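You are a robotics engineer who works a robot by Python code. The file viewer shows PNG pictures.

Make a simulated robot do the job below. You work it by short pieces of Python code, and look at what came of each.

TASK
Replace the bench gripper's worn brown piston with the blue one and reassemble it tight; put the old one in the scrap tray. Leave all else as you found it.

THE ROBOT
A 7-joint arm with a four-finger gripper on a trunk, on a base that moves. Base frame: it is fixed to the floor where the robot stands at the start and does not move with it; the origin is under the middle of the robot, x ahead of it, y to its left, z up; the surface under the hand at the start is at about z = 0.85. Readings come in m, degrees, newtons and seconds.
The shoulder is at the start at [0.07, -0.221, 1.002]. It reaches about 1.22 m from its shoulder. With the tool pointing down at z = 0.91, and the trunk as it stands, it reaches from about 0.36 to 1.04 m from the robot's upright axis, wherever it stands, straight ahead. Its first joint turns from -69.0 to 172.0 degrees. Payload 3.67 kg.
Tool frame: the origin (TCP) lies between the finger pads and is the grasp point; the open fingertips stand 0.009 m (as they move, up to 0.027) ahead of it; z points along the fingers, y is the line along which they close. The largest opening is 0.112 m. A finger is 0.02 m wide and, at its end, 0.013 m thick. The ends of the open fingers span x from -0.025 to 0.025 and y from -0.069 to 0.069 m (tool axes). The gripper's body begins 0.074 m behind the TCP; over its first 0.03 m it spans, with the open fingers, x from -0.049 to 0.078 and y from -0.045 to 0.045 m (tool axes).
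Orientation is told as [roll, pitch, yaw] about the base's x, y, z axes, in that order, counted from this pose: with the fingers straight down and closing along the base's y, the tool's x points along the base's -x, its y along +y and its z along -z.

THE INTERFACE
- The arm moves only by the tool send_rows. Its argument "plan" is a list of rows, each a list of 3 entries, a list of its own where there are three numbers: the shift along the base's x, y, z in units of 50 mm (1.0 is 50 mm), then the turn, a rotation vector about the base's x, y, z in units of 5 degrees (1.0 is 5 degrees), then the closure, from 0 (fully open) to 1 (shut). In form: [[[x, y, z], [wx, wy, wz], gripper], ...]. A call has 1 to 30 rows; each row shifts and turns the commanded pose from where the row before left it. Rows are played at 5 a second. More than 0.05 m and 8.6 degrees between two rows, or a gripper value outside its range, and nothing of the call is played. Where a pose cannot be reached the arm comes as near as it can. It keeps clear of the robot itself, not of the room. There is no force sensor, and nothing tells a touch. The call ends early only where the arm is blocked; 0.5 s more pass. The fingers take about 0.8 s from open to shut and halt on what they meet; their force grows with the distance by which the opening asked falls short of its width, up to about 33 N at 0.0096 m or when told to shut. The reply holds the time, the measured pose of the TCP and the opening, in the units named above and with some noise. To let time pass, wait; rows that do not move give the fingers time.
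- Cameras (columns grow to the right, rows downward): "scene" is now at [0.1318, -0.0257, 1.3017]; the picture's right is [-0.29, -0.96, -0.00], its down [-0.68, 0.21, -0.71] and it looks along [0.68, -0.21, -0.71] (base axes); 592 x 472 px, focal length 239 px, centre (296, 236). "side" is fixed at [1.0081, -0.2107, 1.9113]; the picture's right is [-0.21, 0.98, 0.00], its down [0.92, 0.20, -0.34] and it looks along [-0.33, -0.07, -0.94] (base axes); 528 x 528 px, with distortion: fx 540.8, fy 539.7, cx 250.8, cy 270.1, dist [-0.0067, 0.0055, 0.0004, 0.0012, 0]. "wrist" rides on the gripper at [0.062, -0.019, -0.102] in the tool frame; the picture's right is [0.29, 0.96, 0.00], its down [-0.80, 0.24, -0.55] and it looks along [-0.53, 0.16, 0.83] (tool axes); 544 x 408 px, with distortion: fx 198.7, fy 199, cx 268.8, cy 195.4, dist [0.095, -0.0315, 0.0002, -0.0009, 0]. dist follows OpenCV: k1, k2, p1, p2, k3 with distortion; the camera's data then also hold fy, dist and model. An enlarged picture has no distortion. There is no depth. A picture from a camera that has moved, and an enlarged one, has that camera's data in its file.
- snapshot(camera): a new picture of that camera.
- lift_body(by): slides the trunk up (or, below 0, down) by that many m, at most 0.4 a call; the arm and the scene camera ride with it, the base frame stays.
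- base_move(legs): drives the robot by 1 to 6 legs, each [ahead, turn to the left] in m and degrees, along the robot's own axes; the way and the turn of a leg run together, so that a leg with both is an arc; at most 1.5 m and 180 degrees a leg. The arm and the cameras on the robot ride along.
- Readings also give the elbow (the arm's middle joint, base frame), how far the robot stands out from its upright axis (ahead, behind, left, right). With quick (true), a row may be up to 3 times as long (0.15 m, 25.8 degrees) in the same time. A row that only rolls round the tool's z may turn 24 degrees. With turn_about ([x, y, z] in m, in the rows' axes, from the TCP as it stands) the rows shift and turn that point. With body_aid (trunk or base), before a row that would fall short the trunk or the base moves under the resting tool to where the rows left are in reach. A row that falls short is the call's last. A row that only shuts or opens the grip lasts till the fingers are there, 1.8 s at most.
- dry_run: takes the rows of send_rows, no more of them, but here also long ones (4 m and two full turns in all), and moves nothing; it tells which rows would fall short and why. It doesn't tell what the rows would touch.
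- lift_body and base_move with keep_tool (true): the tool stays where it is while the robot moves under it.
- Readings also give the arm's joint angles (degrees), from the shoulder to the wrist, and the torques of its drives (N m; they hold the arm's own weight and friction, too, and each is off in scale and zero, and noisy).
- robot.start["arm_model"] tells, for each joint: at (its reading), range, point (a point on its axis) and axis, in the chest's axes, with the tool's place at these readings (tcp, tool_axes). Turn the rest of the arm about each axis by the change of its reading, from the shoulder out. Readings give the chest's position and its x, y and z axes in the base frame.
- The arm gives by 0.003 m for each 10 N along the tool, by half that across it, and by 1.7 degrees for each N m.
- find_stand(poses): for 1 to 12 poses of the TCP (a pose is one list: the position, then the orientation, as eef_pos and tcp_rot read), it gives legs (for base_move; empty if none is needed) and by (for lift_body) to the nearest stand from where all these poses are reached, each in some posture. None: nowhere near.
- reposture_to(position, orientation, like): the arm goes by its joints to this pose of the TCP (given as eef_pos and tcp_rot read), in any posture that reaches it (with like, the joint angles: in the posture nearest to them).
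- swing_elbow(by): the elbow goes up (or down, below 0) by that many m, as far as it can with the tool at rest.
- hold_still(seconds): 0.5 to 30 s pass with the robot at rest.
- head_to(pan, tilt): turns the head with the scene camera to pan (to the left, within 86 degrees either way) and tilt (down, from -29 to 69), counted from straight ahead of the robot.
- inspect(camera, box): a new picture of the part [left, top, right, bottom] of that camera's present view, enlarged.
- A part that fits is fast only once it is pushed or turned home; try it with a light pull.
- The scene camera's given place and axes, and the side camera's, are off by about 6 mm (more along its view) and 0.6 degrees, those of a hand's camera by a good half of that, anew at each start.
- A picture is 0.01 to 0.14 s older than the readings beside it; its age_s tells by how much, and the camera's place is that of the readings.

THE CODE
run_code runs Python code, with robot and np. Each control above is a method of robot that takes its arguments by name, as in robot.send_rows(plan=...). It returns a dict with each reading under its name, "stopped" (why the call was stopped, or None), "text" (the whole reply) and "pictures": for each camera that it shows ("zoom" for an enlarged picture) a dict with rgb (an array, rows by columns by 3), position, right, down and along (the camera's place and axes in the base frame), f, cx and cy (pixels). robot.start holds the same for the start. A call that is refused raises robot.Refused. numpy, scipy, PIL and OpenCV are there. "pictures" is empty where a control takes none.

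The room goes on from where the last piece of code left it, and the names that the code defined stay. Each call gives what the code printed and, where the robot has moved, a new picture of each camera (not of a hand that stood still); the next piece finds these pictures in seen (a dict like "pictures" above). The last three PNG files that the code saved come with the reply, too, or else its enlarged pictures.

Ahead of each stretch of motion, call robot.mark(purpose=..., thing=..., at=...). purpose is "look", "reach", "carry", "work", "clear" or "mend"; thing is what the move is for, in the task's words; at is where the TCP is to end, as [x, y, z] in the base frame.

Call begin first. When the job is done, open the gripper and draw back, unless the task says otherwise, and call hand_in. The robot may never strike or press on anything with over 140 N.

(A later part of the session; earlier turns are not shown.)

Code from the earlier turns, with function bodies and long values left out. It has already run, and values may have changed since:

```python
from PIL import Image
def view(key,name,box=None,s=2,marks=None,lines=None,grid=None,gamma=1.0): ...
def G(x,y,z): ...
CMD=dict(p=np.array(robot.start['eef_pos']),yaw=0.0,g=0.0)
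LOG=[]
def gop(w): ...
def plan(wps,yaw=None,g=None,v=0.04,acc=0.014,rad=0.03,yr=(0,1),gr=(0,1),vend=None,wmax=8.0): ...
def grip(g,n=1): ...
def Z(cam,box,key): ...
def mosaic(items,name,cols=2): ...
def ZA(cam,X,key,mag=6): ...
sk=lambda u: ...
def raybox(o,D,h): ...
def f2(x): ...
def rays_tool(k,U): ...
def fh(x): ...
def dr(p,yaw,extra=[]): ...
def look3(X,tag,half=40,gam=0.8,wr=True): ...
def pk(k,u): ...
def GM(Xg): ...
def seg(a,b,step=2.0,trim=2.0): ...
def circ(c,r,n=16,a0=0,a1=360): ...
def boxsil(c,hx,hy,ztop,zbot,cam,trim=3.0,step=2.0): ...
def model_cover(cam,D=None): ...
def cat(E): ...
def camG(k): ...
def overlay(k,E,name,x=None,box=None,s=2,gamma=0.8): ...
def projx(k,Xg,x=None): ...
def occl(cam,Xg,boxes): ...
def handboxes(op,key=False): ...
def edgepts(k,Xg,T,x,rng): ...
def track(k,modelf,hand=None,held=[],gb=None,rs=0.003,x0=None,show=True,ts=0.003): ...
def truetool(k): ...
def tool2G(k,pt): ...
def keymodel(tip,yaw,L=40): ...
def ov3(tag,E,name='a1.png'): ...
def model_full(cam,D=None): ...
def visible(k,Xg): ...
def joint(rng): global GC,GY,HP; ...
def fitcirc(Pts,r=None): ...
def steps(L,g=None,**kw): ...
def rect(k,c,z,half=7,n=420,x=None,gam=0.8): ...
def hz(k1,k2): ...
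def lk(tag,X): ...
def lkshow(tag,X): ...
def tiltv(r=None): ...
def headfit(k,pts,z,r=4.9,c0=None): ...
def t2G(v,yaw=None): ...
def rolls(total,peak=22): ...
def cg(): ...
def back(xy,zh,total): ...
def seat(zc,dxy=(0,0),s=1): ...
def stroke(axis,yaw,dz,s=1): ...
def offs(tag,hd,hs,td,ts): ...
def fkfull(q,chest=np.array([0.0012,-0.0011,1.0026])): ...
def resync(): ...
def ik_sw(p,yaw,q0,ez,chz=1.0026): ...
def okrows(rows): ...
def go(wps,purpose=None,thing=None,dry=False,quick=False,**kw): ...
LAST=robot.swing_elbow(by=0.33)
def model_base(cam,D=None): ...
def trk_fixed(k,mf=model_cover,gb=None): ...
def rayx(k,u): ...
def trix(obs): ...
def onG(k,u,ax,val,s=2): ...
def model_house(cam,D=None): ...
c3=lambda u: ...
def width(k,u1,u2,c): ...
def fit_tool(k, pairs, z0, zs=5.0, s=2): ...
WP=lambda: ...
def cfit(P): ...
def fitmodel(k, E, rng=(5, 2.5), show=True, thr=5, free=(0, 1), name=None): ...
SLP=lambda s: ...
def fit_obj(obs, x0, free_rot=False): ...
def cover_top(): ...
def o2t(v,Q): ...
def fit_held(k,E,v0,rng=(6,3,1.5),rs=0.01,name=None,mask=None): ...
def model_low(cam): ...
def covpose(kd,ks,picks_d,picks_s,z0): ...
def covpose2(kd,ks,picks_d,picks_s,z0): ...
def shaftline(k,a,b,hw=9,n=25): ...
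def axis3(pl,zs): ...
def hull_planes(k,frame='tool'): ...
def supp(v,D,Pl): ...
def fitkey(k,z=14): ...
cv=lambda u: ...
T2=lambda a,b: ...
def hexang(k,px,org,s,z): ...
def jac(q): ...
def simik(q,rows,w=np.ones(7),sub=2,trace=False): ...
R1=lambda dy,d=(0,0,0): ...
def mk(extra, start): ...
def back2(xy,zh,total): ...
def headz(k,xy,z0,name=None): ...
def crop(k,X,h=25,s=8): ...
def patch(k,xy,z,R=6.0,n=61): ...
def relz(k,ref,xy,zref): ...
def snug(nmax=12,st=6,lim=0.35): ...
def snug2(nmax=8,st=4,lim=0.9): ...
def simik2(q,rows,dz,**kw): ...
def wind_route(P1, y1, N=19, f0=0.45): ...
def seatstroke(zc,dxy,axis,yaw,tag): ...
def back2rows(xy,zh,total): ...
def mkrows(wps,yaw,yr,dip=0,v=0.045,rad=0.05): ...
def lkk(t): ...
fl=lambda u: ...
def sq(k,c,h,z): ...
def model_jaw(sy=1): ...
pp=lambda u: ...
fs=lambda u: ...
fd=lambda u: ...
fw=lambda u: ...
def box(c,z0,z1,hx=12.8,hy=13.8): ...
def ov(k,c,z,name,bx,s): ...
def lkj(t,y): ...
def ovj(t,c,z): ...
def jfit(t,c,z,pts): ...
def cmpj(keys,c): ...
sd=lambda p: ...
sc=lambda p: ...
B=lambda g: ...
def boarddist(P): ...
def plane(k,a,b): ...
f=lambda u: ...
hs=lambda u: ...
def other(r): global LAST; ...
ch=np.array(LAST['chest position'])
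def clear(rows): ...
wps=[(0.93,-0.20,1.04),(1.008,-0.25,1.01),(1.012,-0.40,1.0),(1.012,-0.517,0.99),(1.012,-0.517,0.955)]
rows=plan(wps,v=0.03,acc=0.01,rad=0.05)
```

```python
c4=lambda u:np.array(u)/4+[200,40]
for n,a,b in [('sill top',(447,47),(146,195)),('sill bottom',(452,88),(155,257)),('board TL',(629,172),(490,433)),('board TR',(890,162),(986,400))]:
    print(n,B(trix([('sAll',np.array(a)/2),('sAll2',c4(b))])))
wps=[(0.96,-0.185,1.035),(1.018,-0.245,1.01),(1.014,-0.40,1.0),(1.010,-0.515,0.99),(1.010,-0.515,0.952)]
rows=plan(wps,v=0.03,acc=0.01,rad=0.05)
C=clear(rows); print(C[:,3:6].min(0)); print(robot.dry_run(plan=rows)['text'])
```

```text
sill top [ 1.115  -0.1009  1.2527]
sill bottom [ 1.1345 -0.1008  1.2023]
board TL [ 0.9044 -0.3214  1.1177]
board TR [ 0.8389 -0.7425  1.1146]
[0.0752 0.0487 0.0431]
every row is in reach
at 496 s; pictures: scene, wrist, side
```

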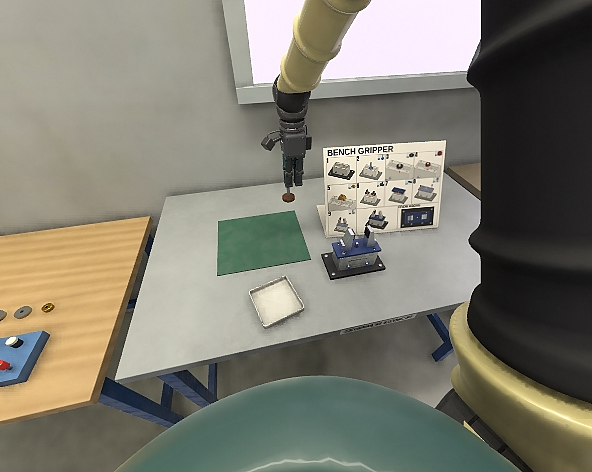

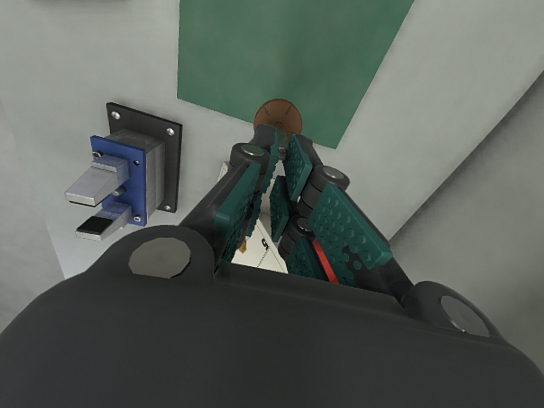

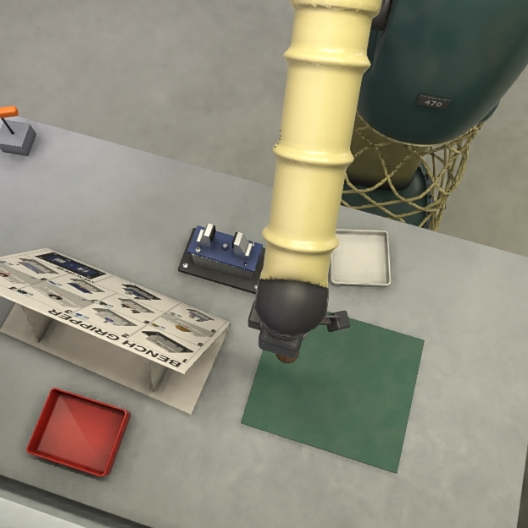

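```python
wps=[(0.96,-0.185,1.035),(1.015,-0.245,1.01),(1.010,-0.40,1.0),(1.006,-0.517,0.99),(1.006,-0.517,0.962)]
go([np.array(w) for w in wps],'carry','old brown piston',v=0.03,acc=0.01,rad=0.05)
print(LAST['eef_pos'],LAST['elbow'],LAST['chest position'])
Z('side',[0,340,180,520],'dT1'); view('dT1','a1.png',s=2,gamma=0.85)
```

```text
t 500.9 stop None | cmdG [ 384.1 -146.4   32.2] yaw -95.1 | measG [ 385.1 -150.3   37.6] [0.0, 0.0, -94.6] open 0.01
   q [124.8, 20.1, -4.8, 63.4, -8.5, -59.6, 79.6] tau [49.13, -12.35, 1.6, -14.43, -0.03, 0.02, 0.01] chest z 1.153
[1.0067, -0.5209, 0.9674] [0.5901, -0.403, 1.4015] [0.1007, -0.0006, 1.153]
at 501 s; pictures: scene, wrist, side, a1.png
```

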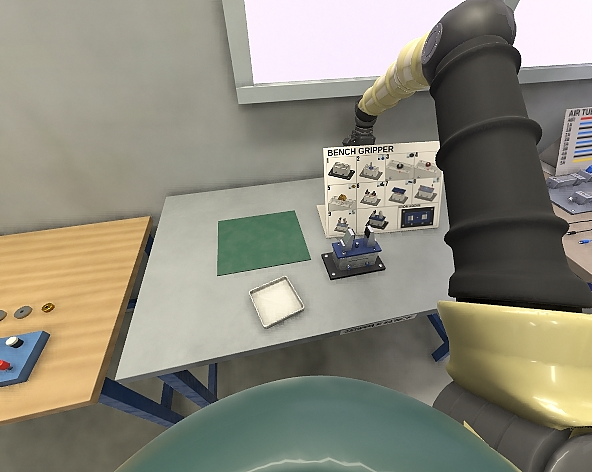

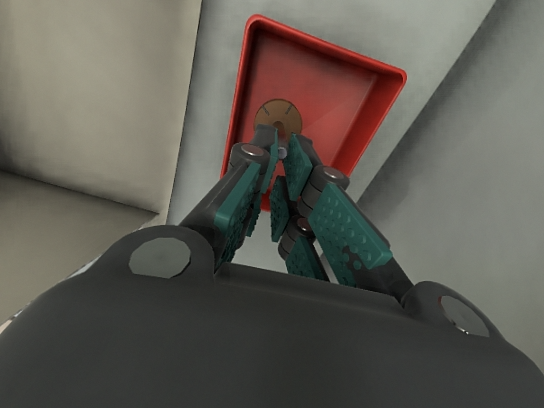

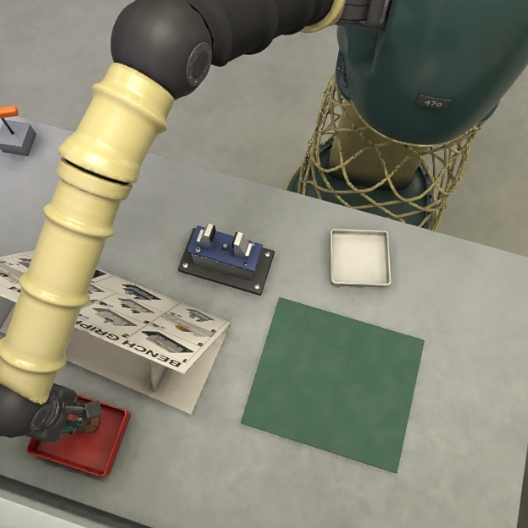

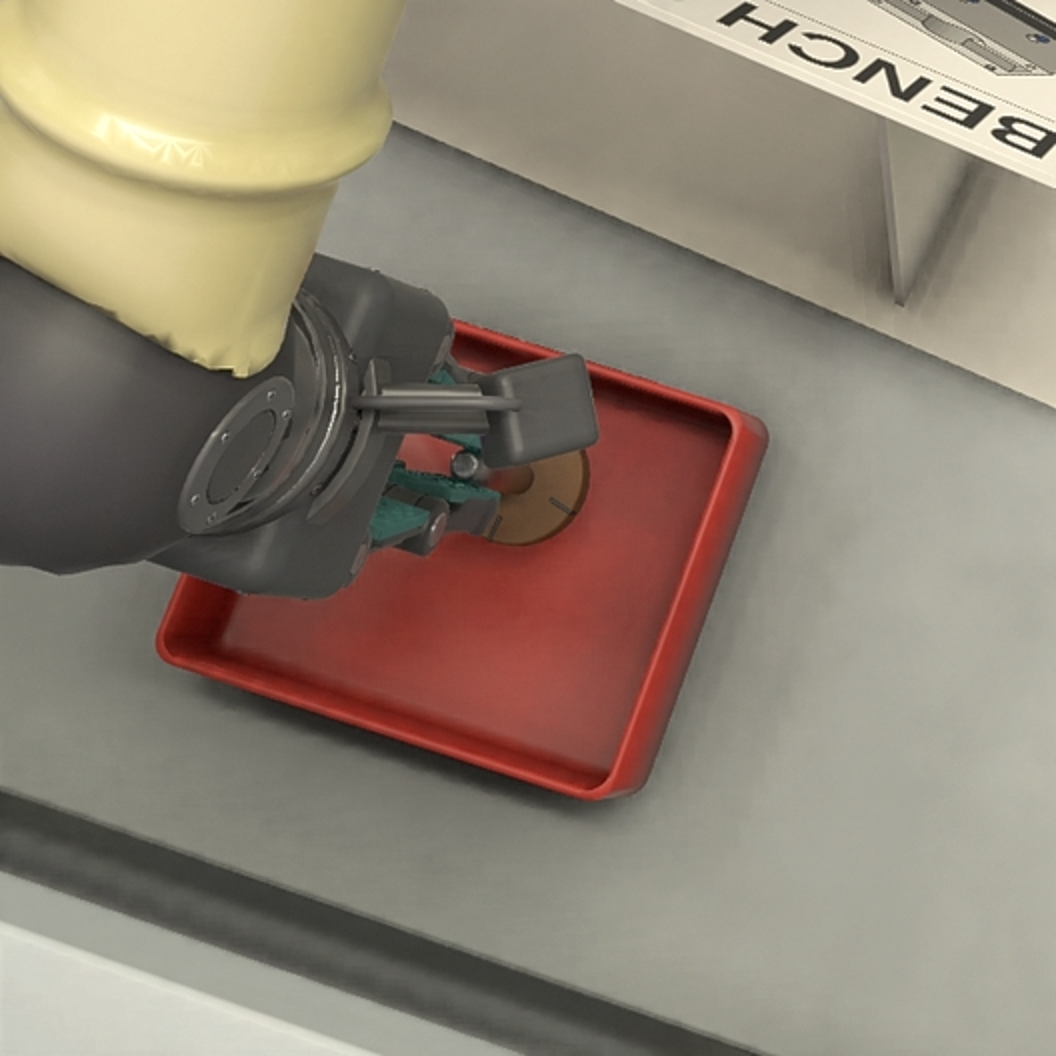

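```python
go([CMD['p']+np.array([0.006,-0.003,-0.0352])],'carry','old brown piston',v=0.009,acc=0.003)
print(LAST['eef_pos'],LAST['elbow'])
Z('wrist',[200,70,350,183],'wT2'); view('wT2','a1.png',s=2,gamma=0.7)
```

```text
t 502.4 stop None | cmdG [ 390.3 -148.9   -3. ] yaw -95.1 | measG [ 390.4 -152.8    2.1] [0.0, 0.1, -94.5] open 0.01
   q [121.7, 20.4, -4.3, 61.7, -7.9, -58.2, 78.9] tau [47.69, -10.54, 1.45, -13.53, 0.01, 0.31, -0.02] chest z 1.153
[1.0117, -0.5239, 0.9319] [0.6007, -0.4032, 1.3766]
at 502 s; pictures: scene, wrist, side, a1.png
```

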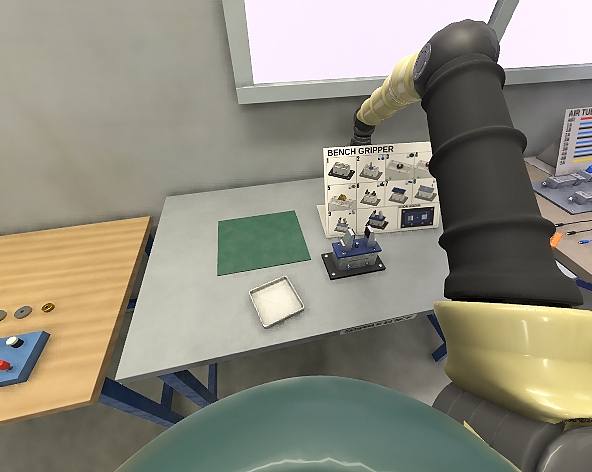

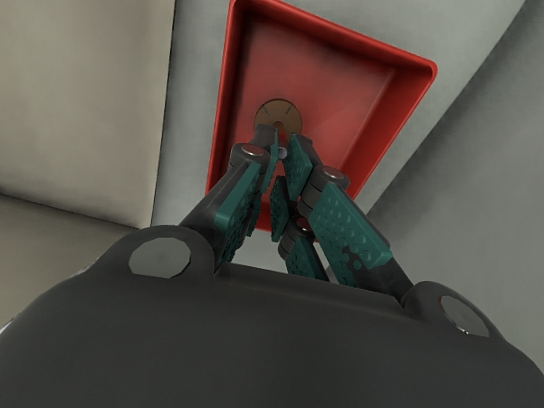

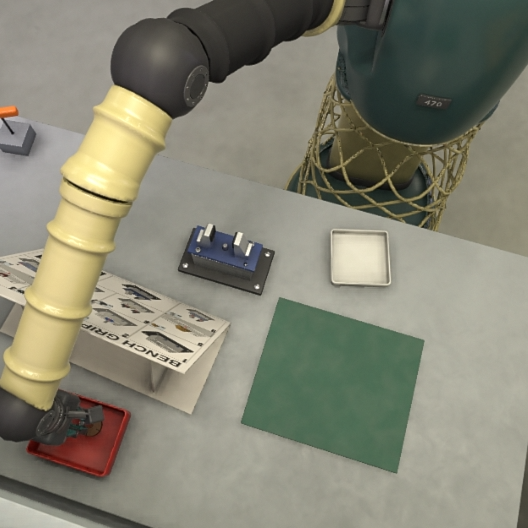

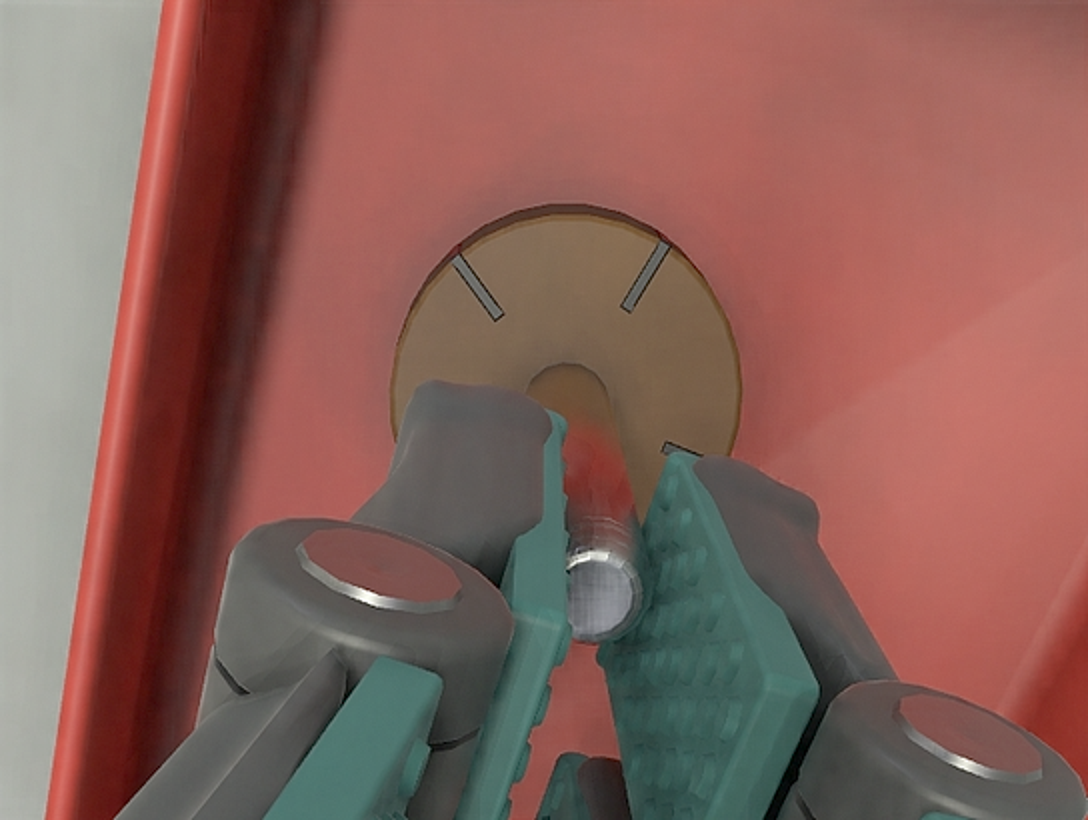

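```python
robot.mark(purpose='clear',thing='old brown piston',at=[0.78,-0.14,1.12])
grip(gop(36))
p=CMD['p']
wps=[np.array(w) for w in [(1.008,p[1],1.005),(1.010,-0.40,1.01),(1.015,-0.245,1.02),(0.96,-0.18,1.045),(0.78,-0.14,1.12)]]
rows=plan(wps,v=0.035,acc=0.012,rad=0.04,g=0.0,gr=(0.7,0.97))
C=clear(rows); print(len(rows),C[:,3:6].min(0))
if C[:,3:6].min()>0.035:
    go(wps,'clear','old brown piston',v=0.035,acc=0.012,rad=0.04,g=0.0,gr=(0.7,0.97))
Z('side',[10,365,150,505],'dT3'); ZA('side',G(0,0,30),'dF3'); Z('side',[0,85,88,173],'dK3'); ZA('scene',G(0,0,30),'sF3')
mosaic([('dT3',[0,0,528,528],1.4,0.85),('dF3',[0,0,528,528],1.4,0.85)],'a1.png'); mosaic([('dK3',[0,0,528,528],1.4,0.85),('sF3',[32,0,560,472],1.4,0.85)],'a2.png')
```

```text
t 503.2 stop None | cmdG [ 390.3 -148.9   -3. ] yaw -95.1 | measG [ 390.7 -154.1    2.8] [0.0, 0.2, -94.4] open 0.0361
   q [121.6, 20.5, -4.3, 61.7, -7.9, -58.2, 78.9] tau [49.4, -11.52, 0.89, -14.05, -0.05, 0.04, 0.0] chest z 1.1529
21 [0.0621 0.0484 0.0402]
t 507.9 stop None | cmdG [125.6 209.1 190.2] yaw -95.1 | measG [126.8 205.3 193.4] [0.3, 0.2, -94.7] open 0.1116
   q [158.8, -2.7, 6.6, 108.3, 0.4, -50.1, 101.5] tau [30.43, 4.32, -0.99, -13.33, 0.0, -0.06, -0.07] chest z 1.1525
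at 508 s; pictures: scene, wrist, side, a1.png, a2.png
```

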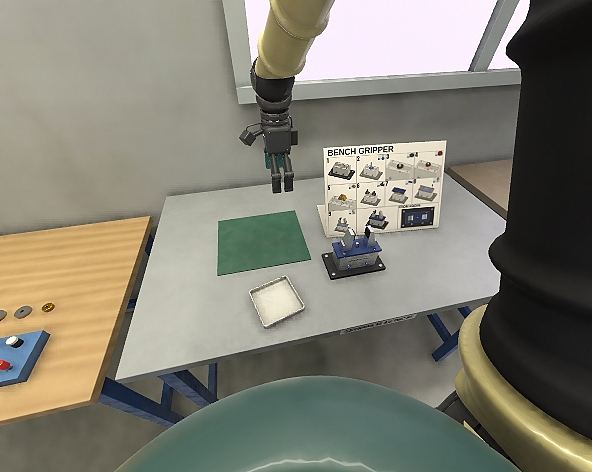

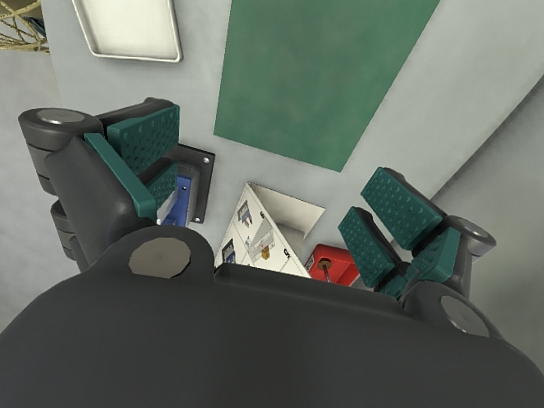

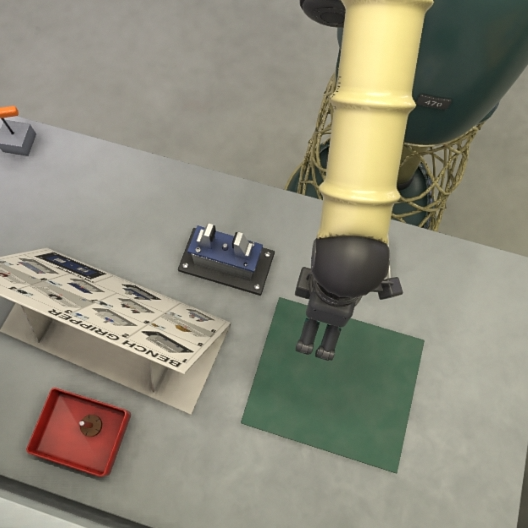

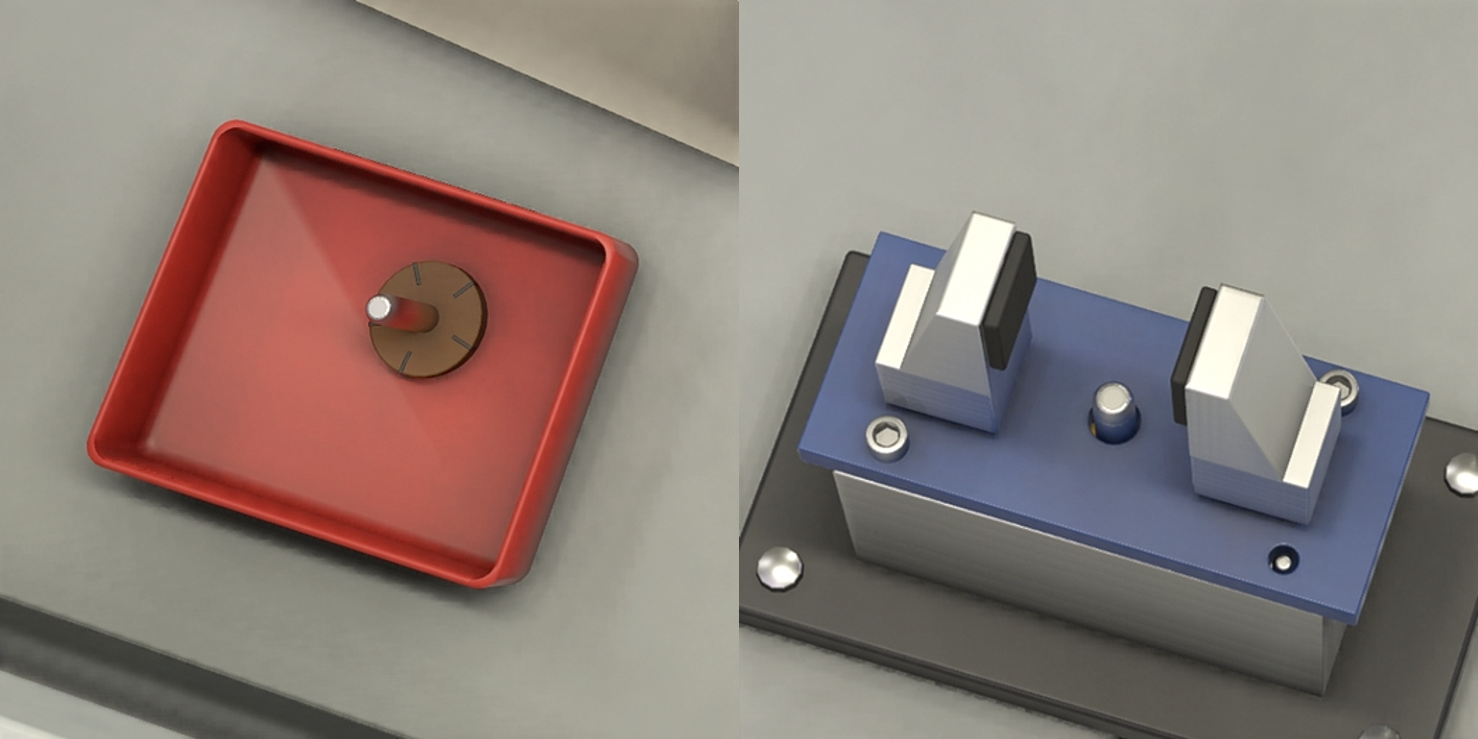

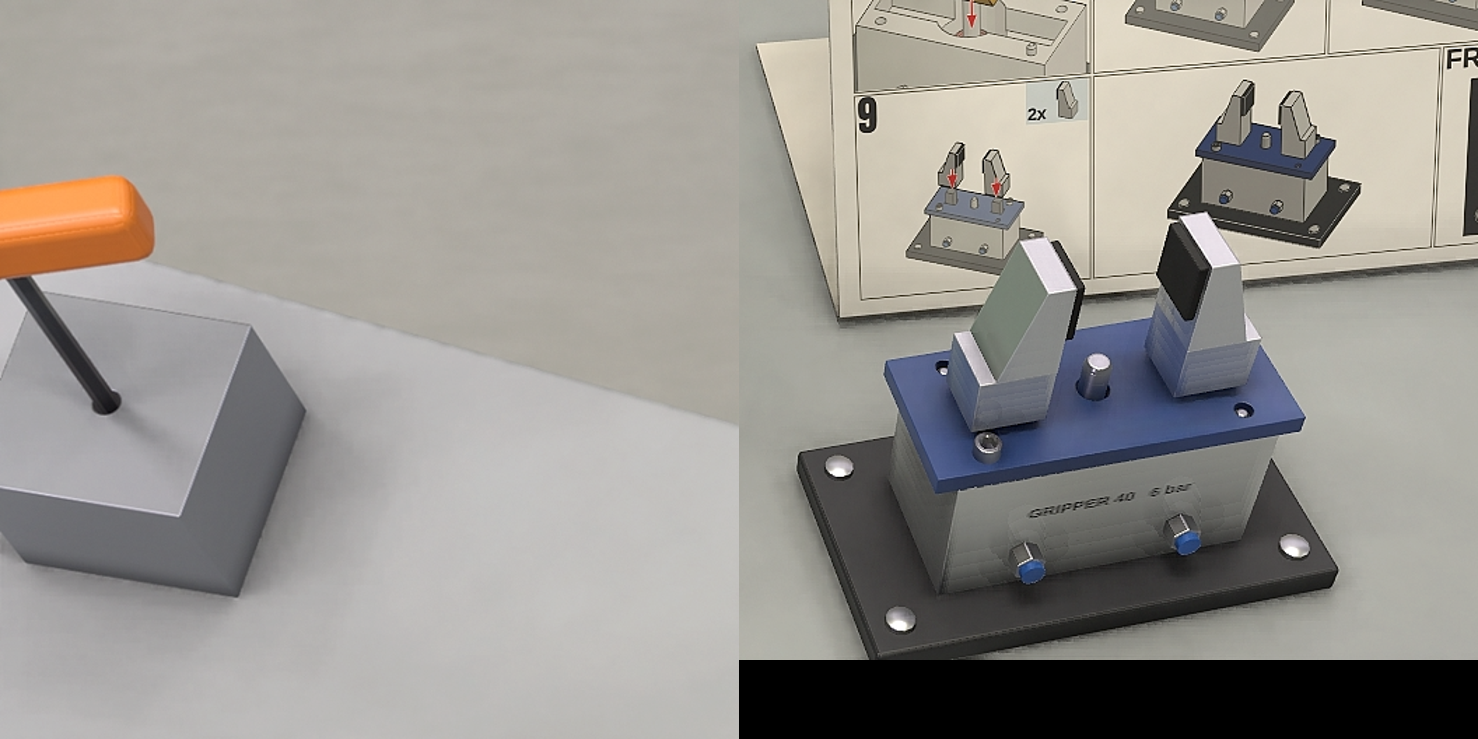

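```python
a=np.asarray(robot.start['pictures']['side']['rgb']).astype(np.uint8); b=np.asarray(robot.snapshot(camera='side')['pictures']['side']['rgb']).astype(np.uint8)
Image.fromarray(np.hstack([a,b])).resize((1478,739),Image.BICUBIC).save('a1.png')
print(relz('dF3','dL1',(-21.0,47.7),9.8))
```

```text
(np.float64(5.75), np.float64(0.437))
at 508 s; pictures: a1.png
```

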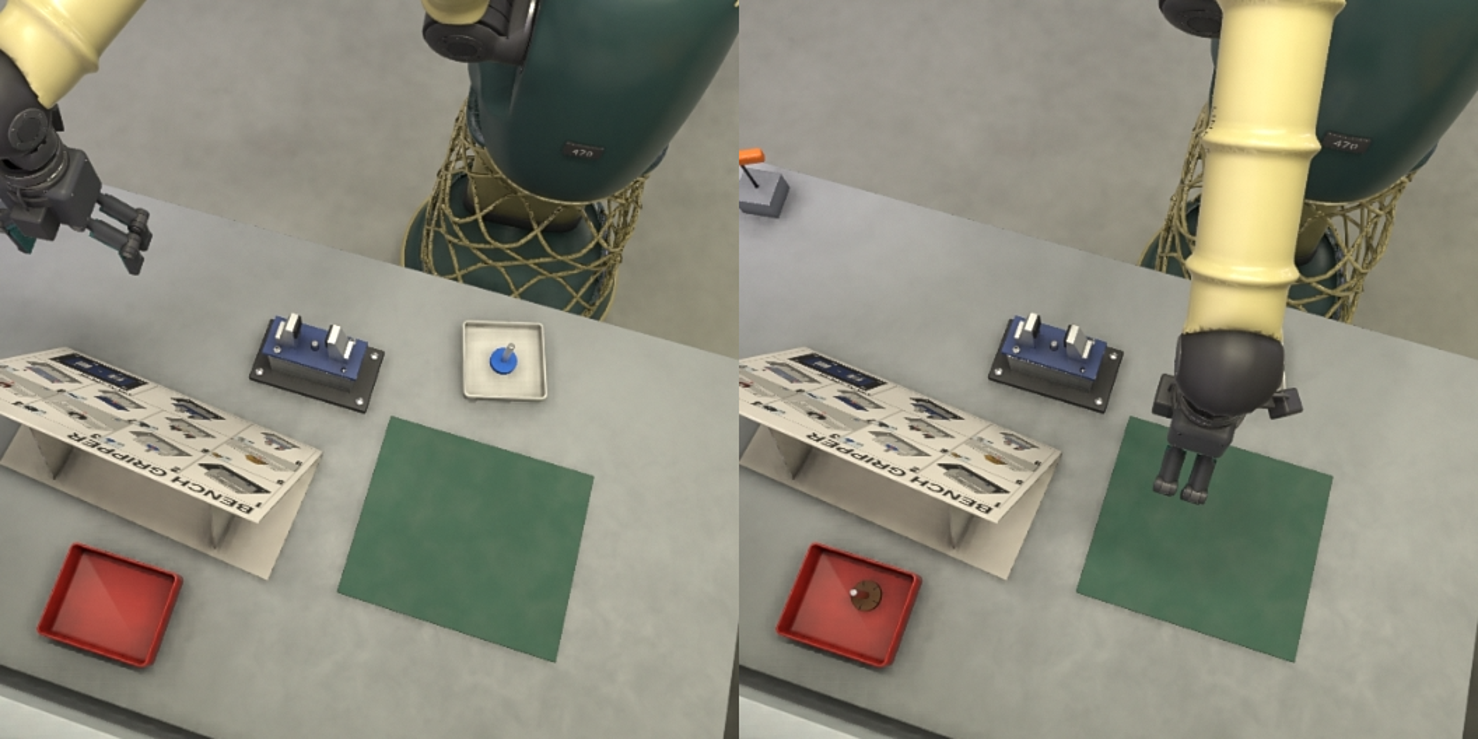

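Request:
hand_in()

```text
Handed in.
```

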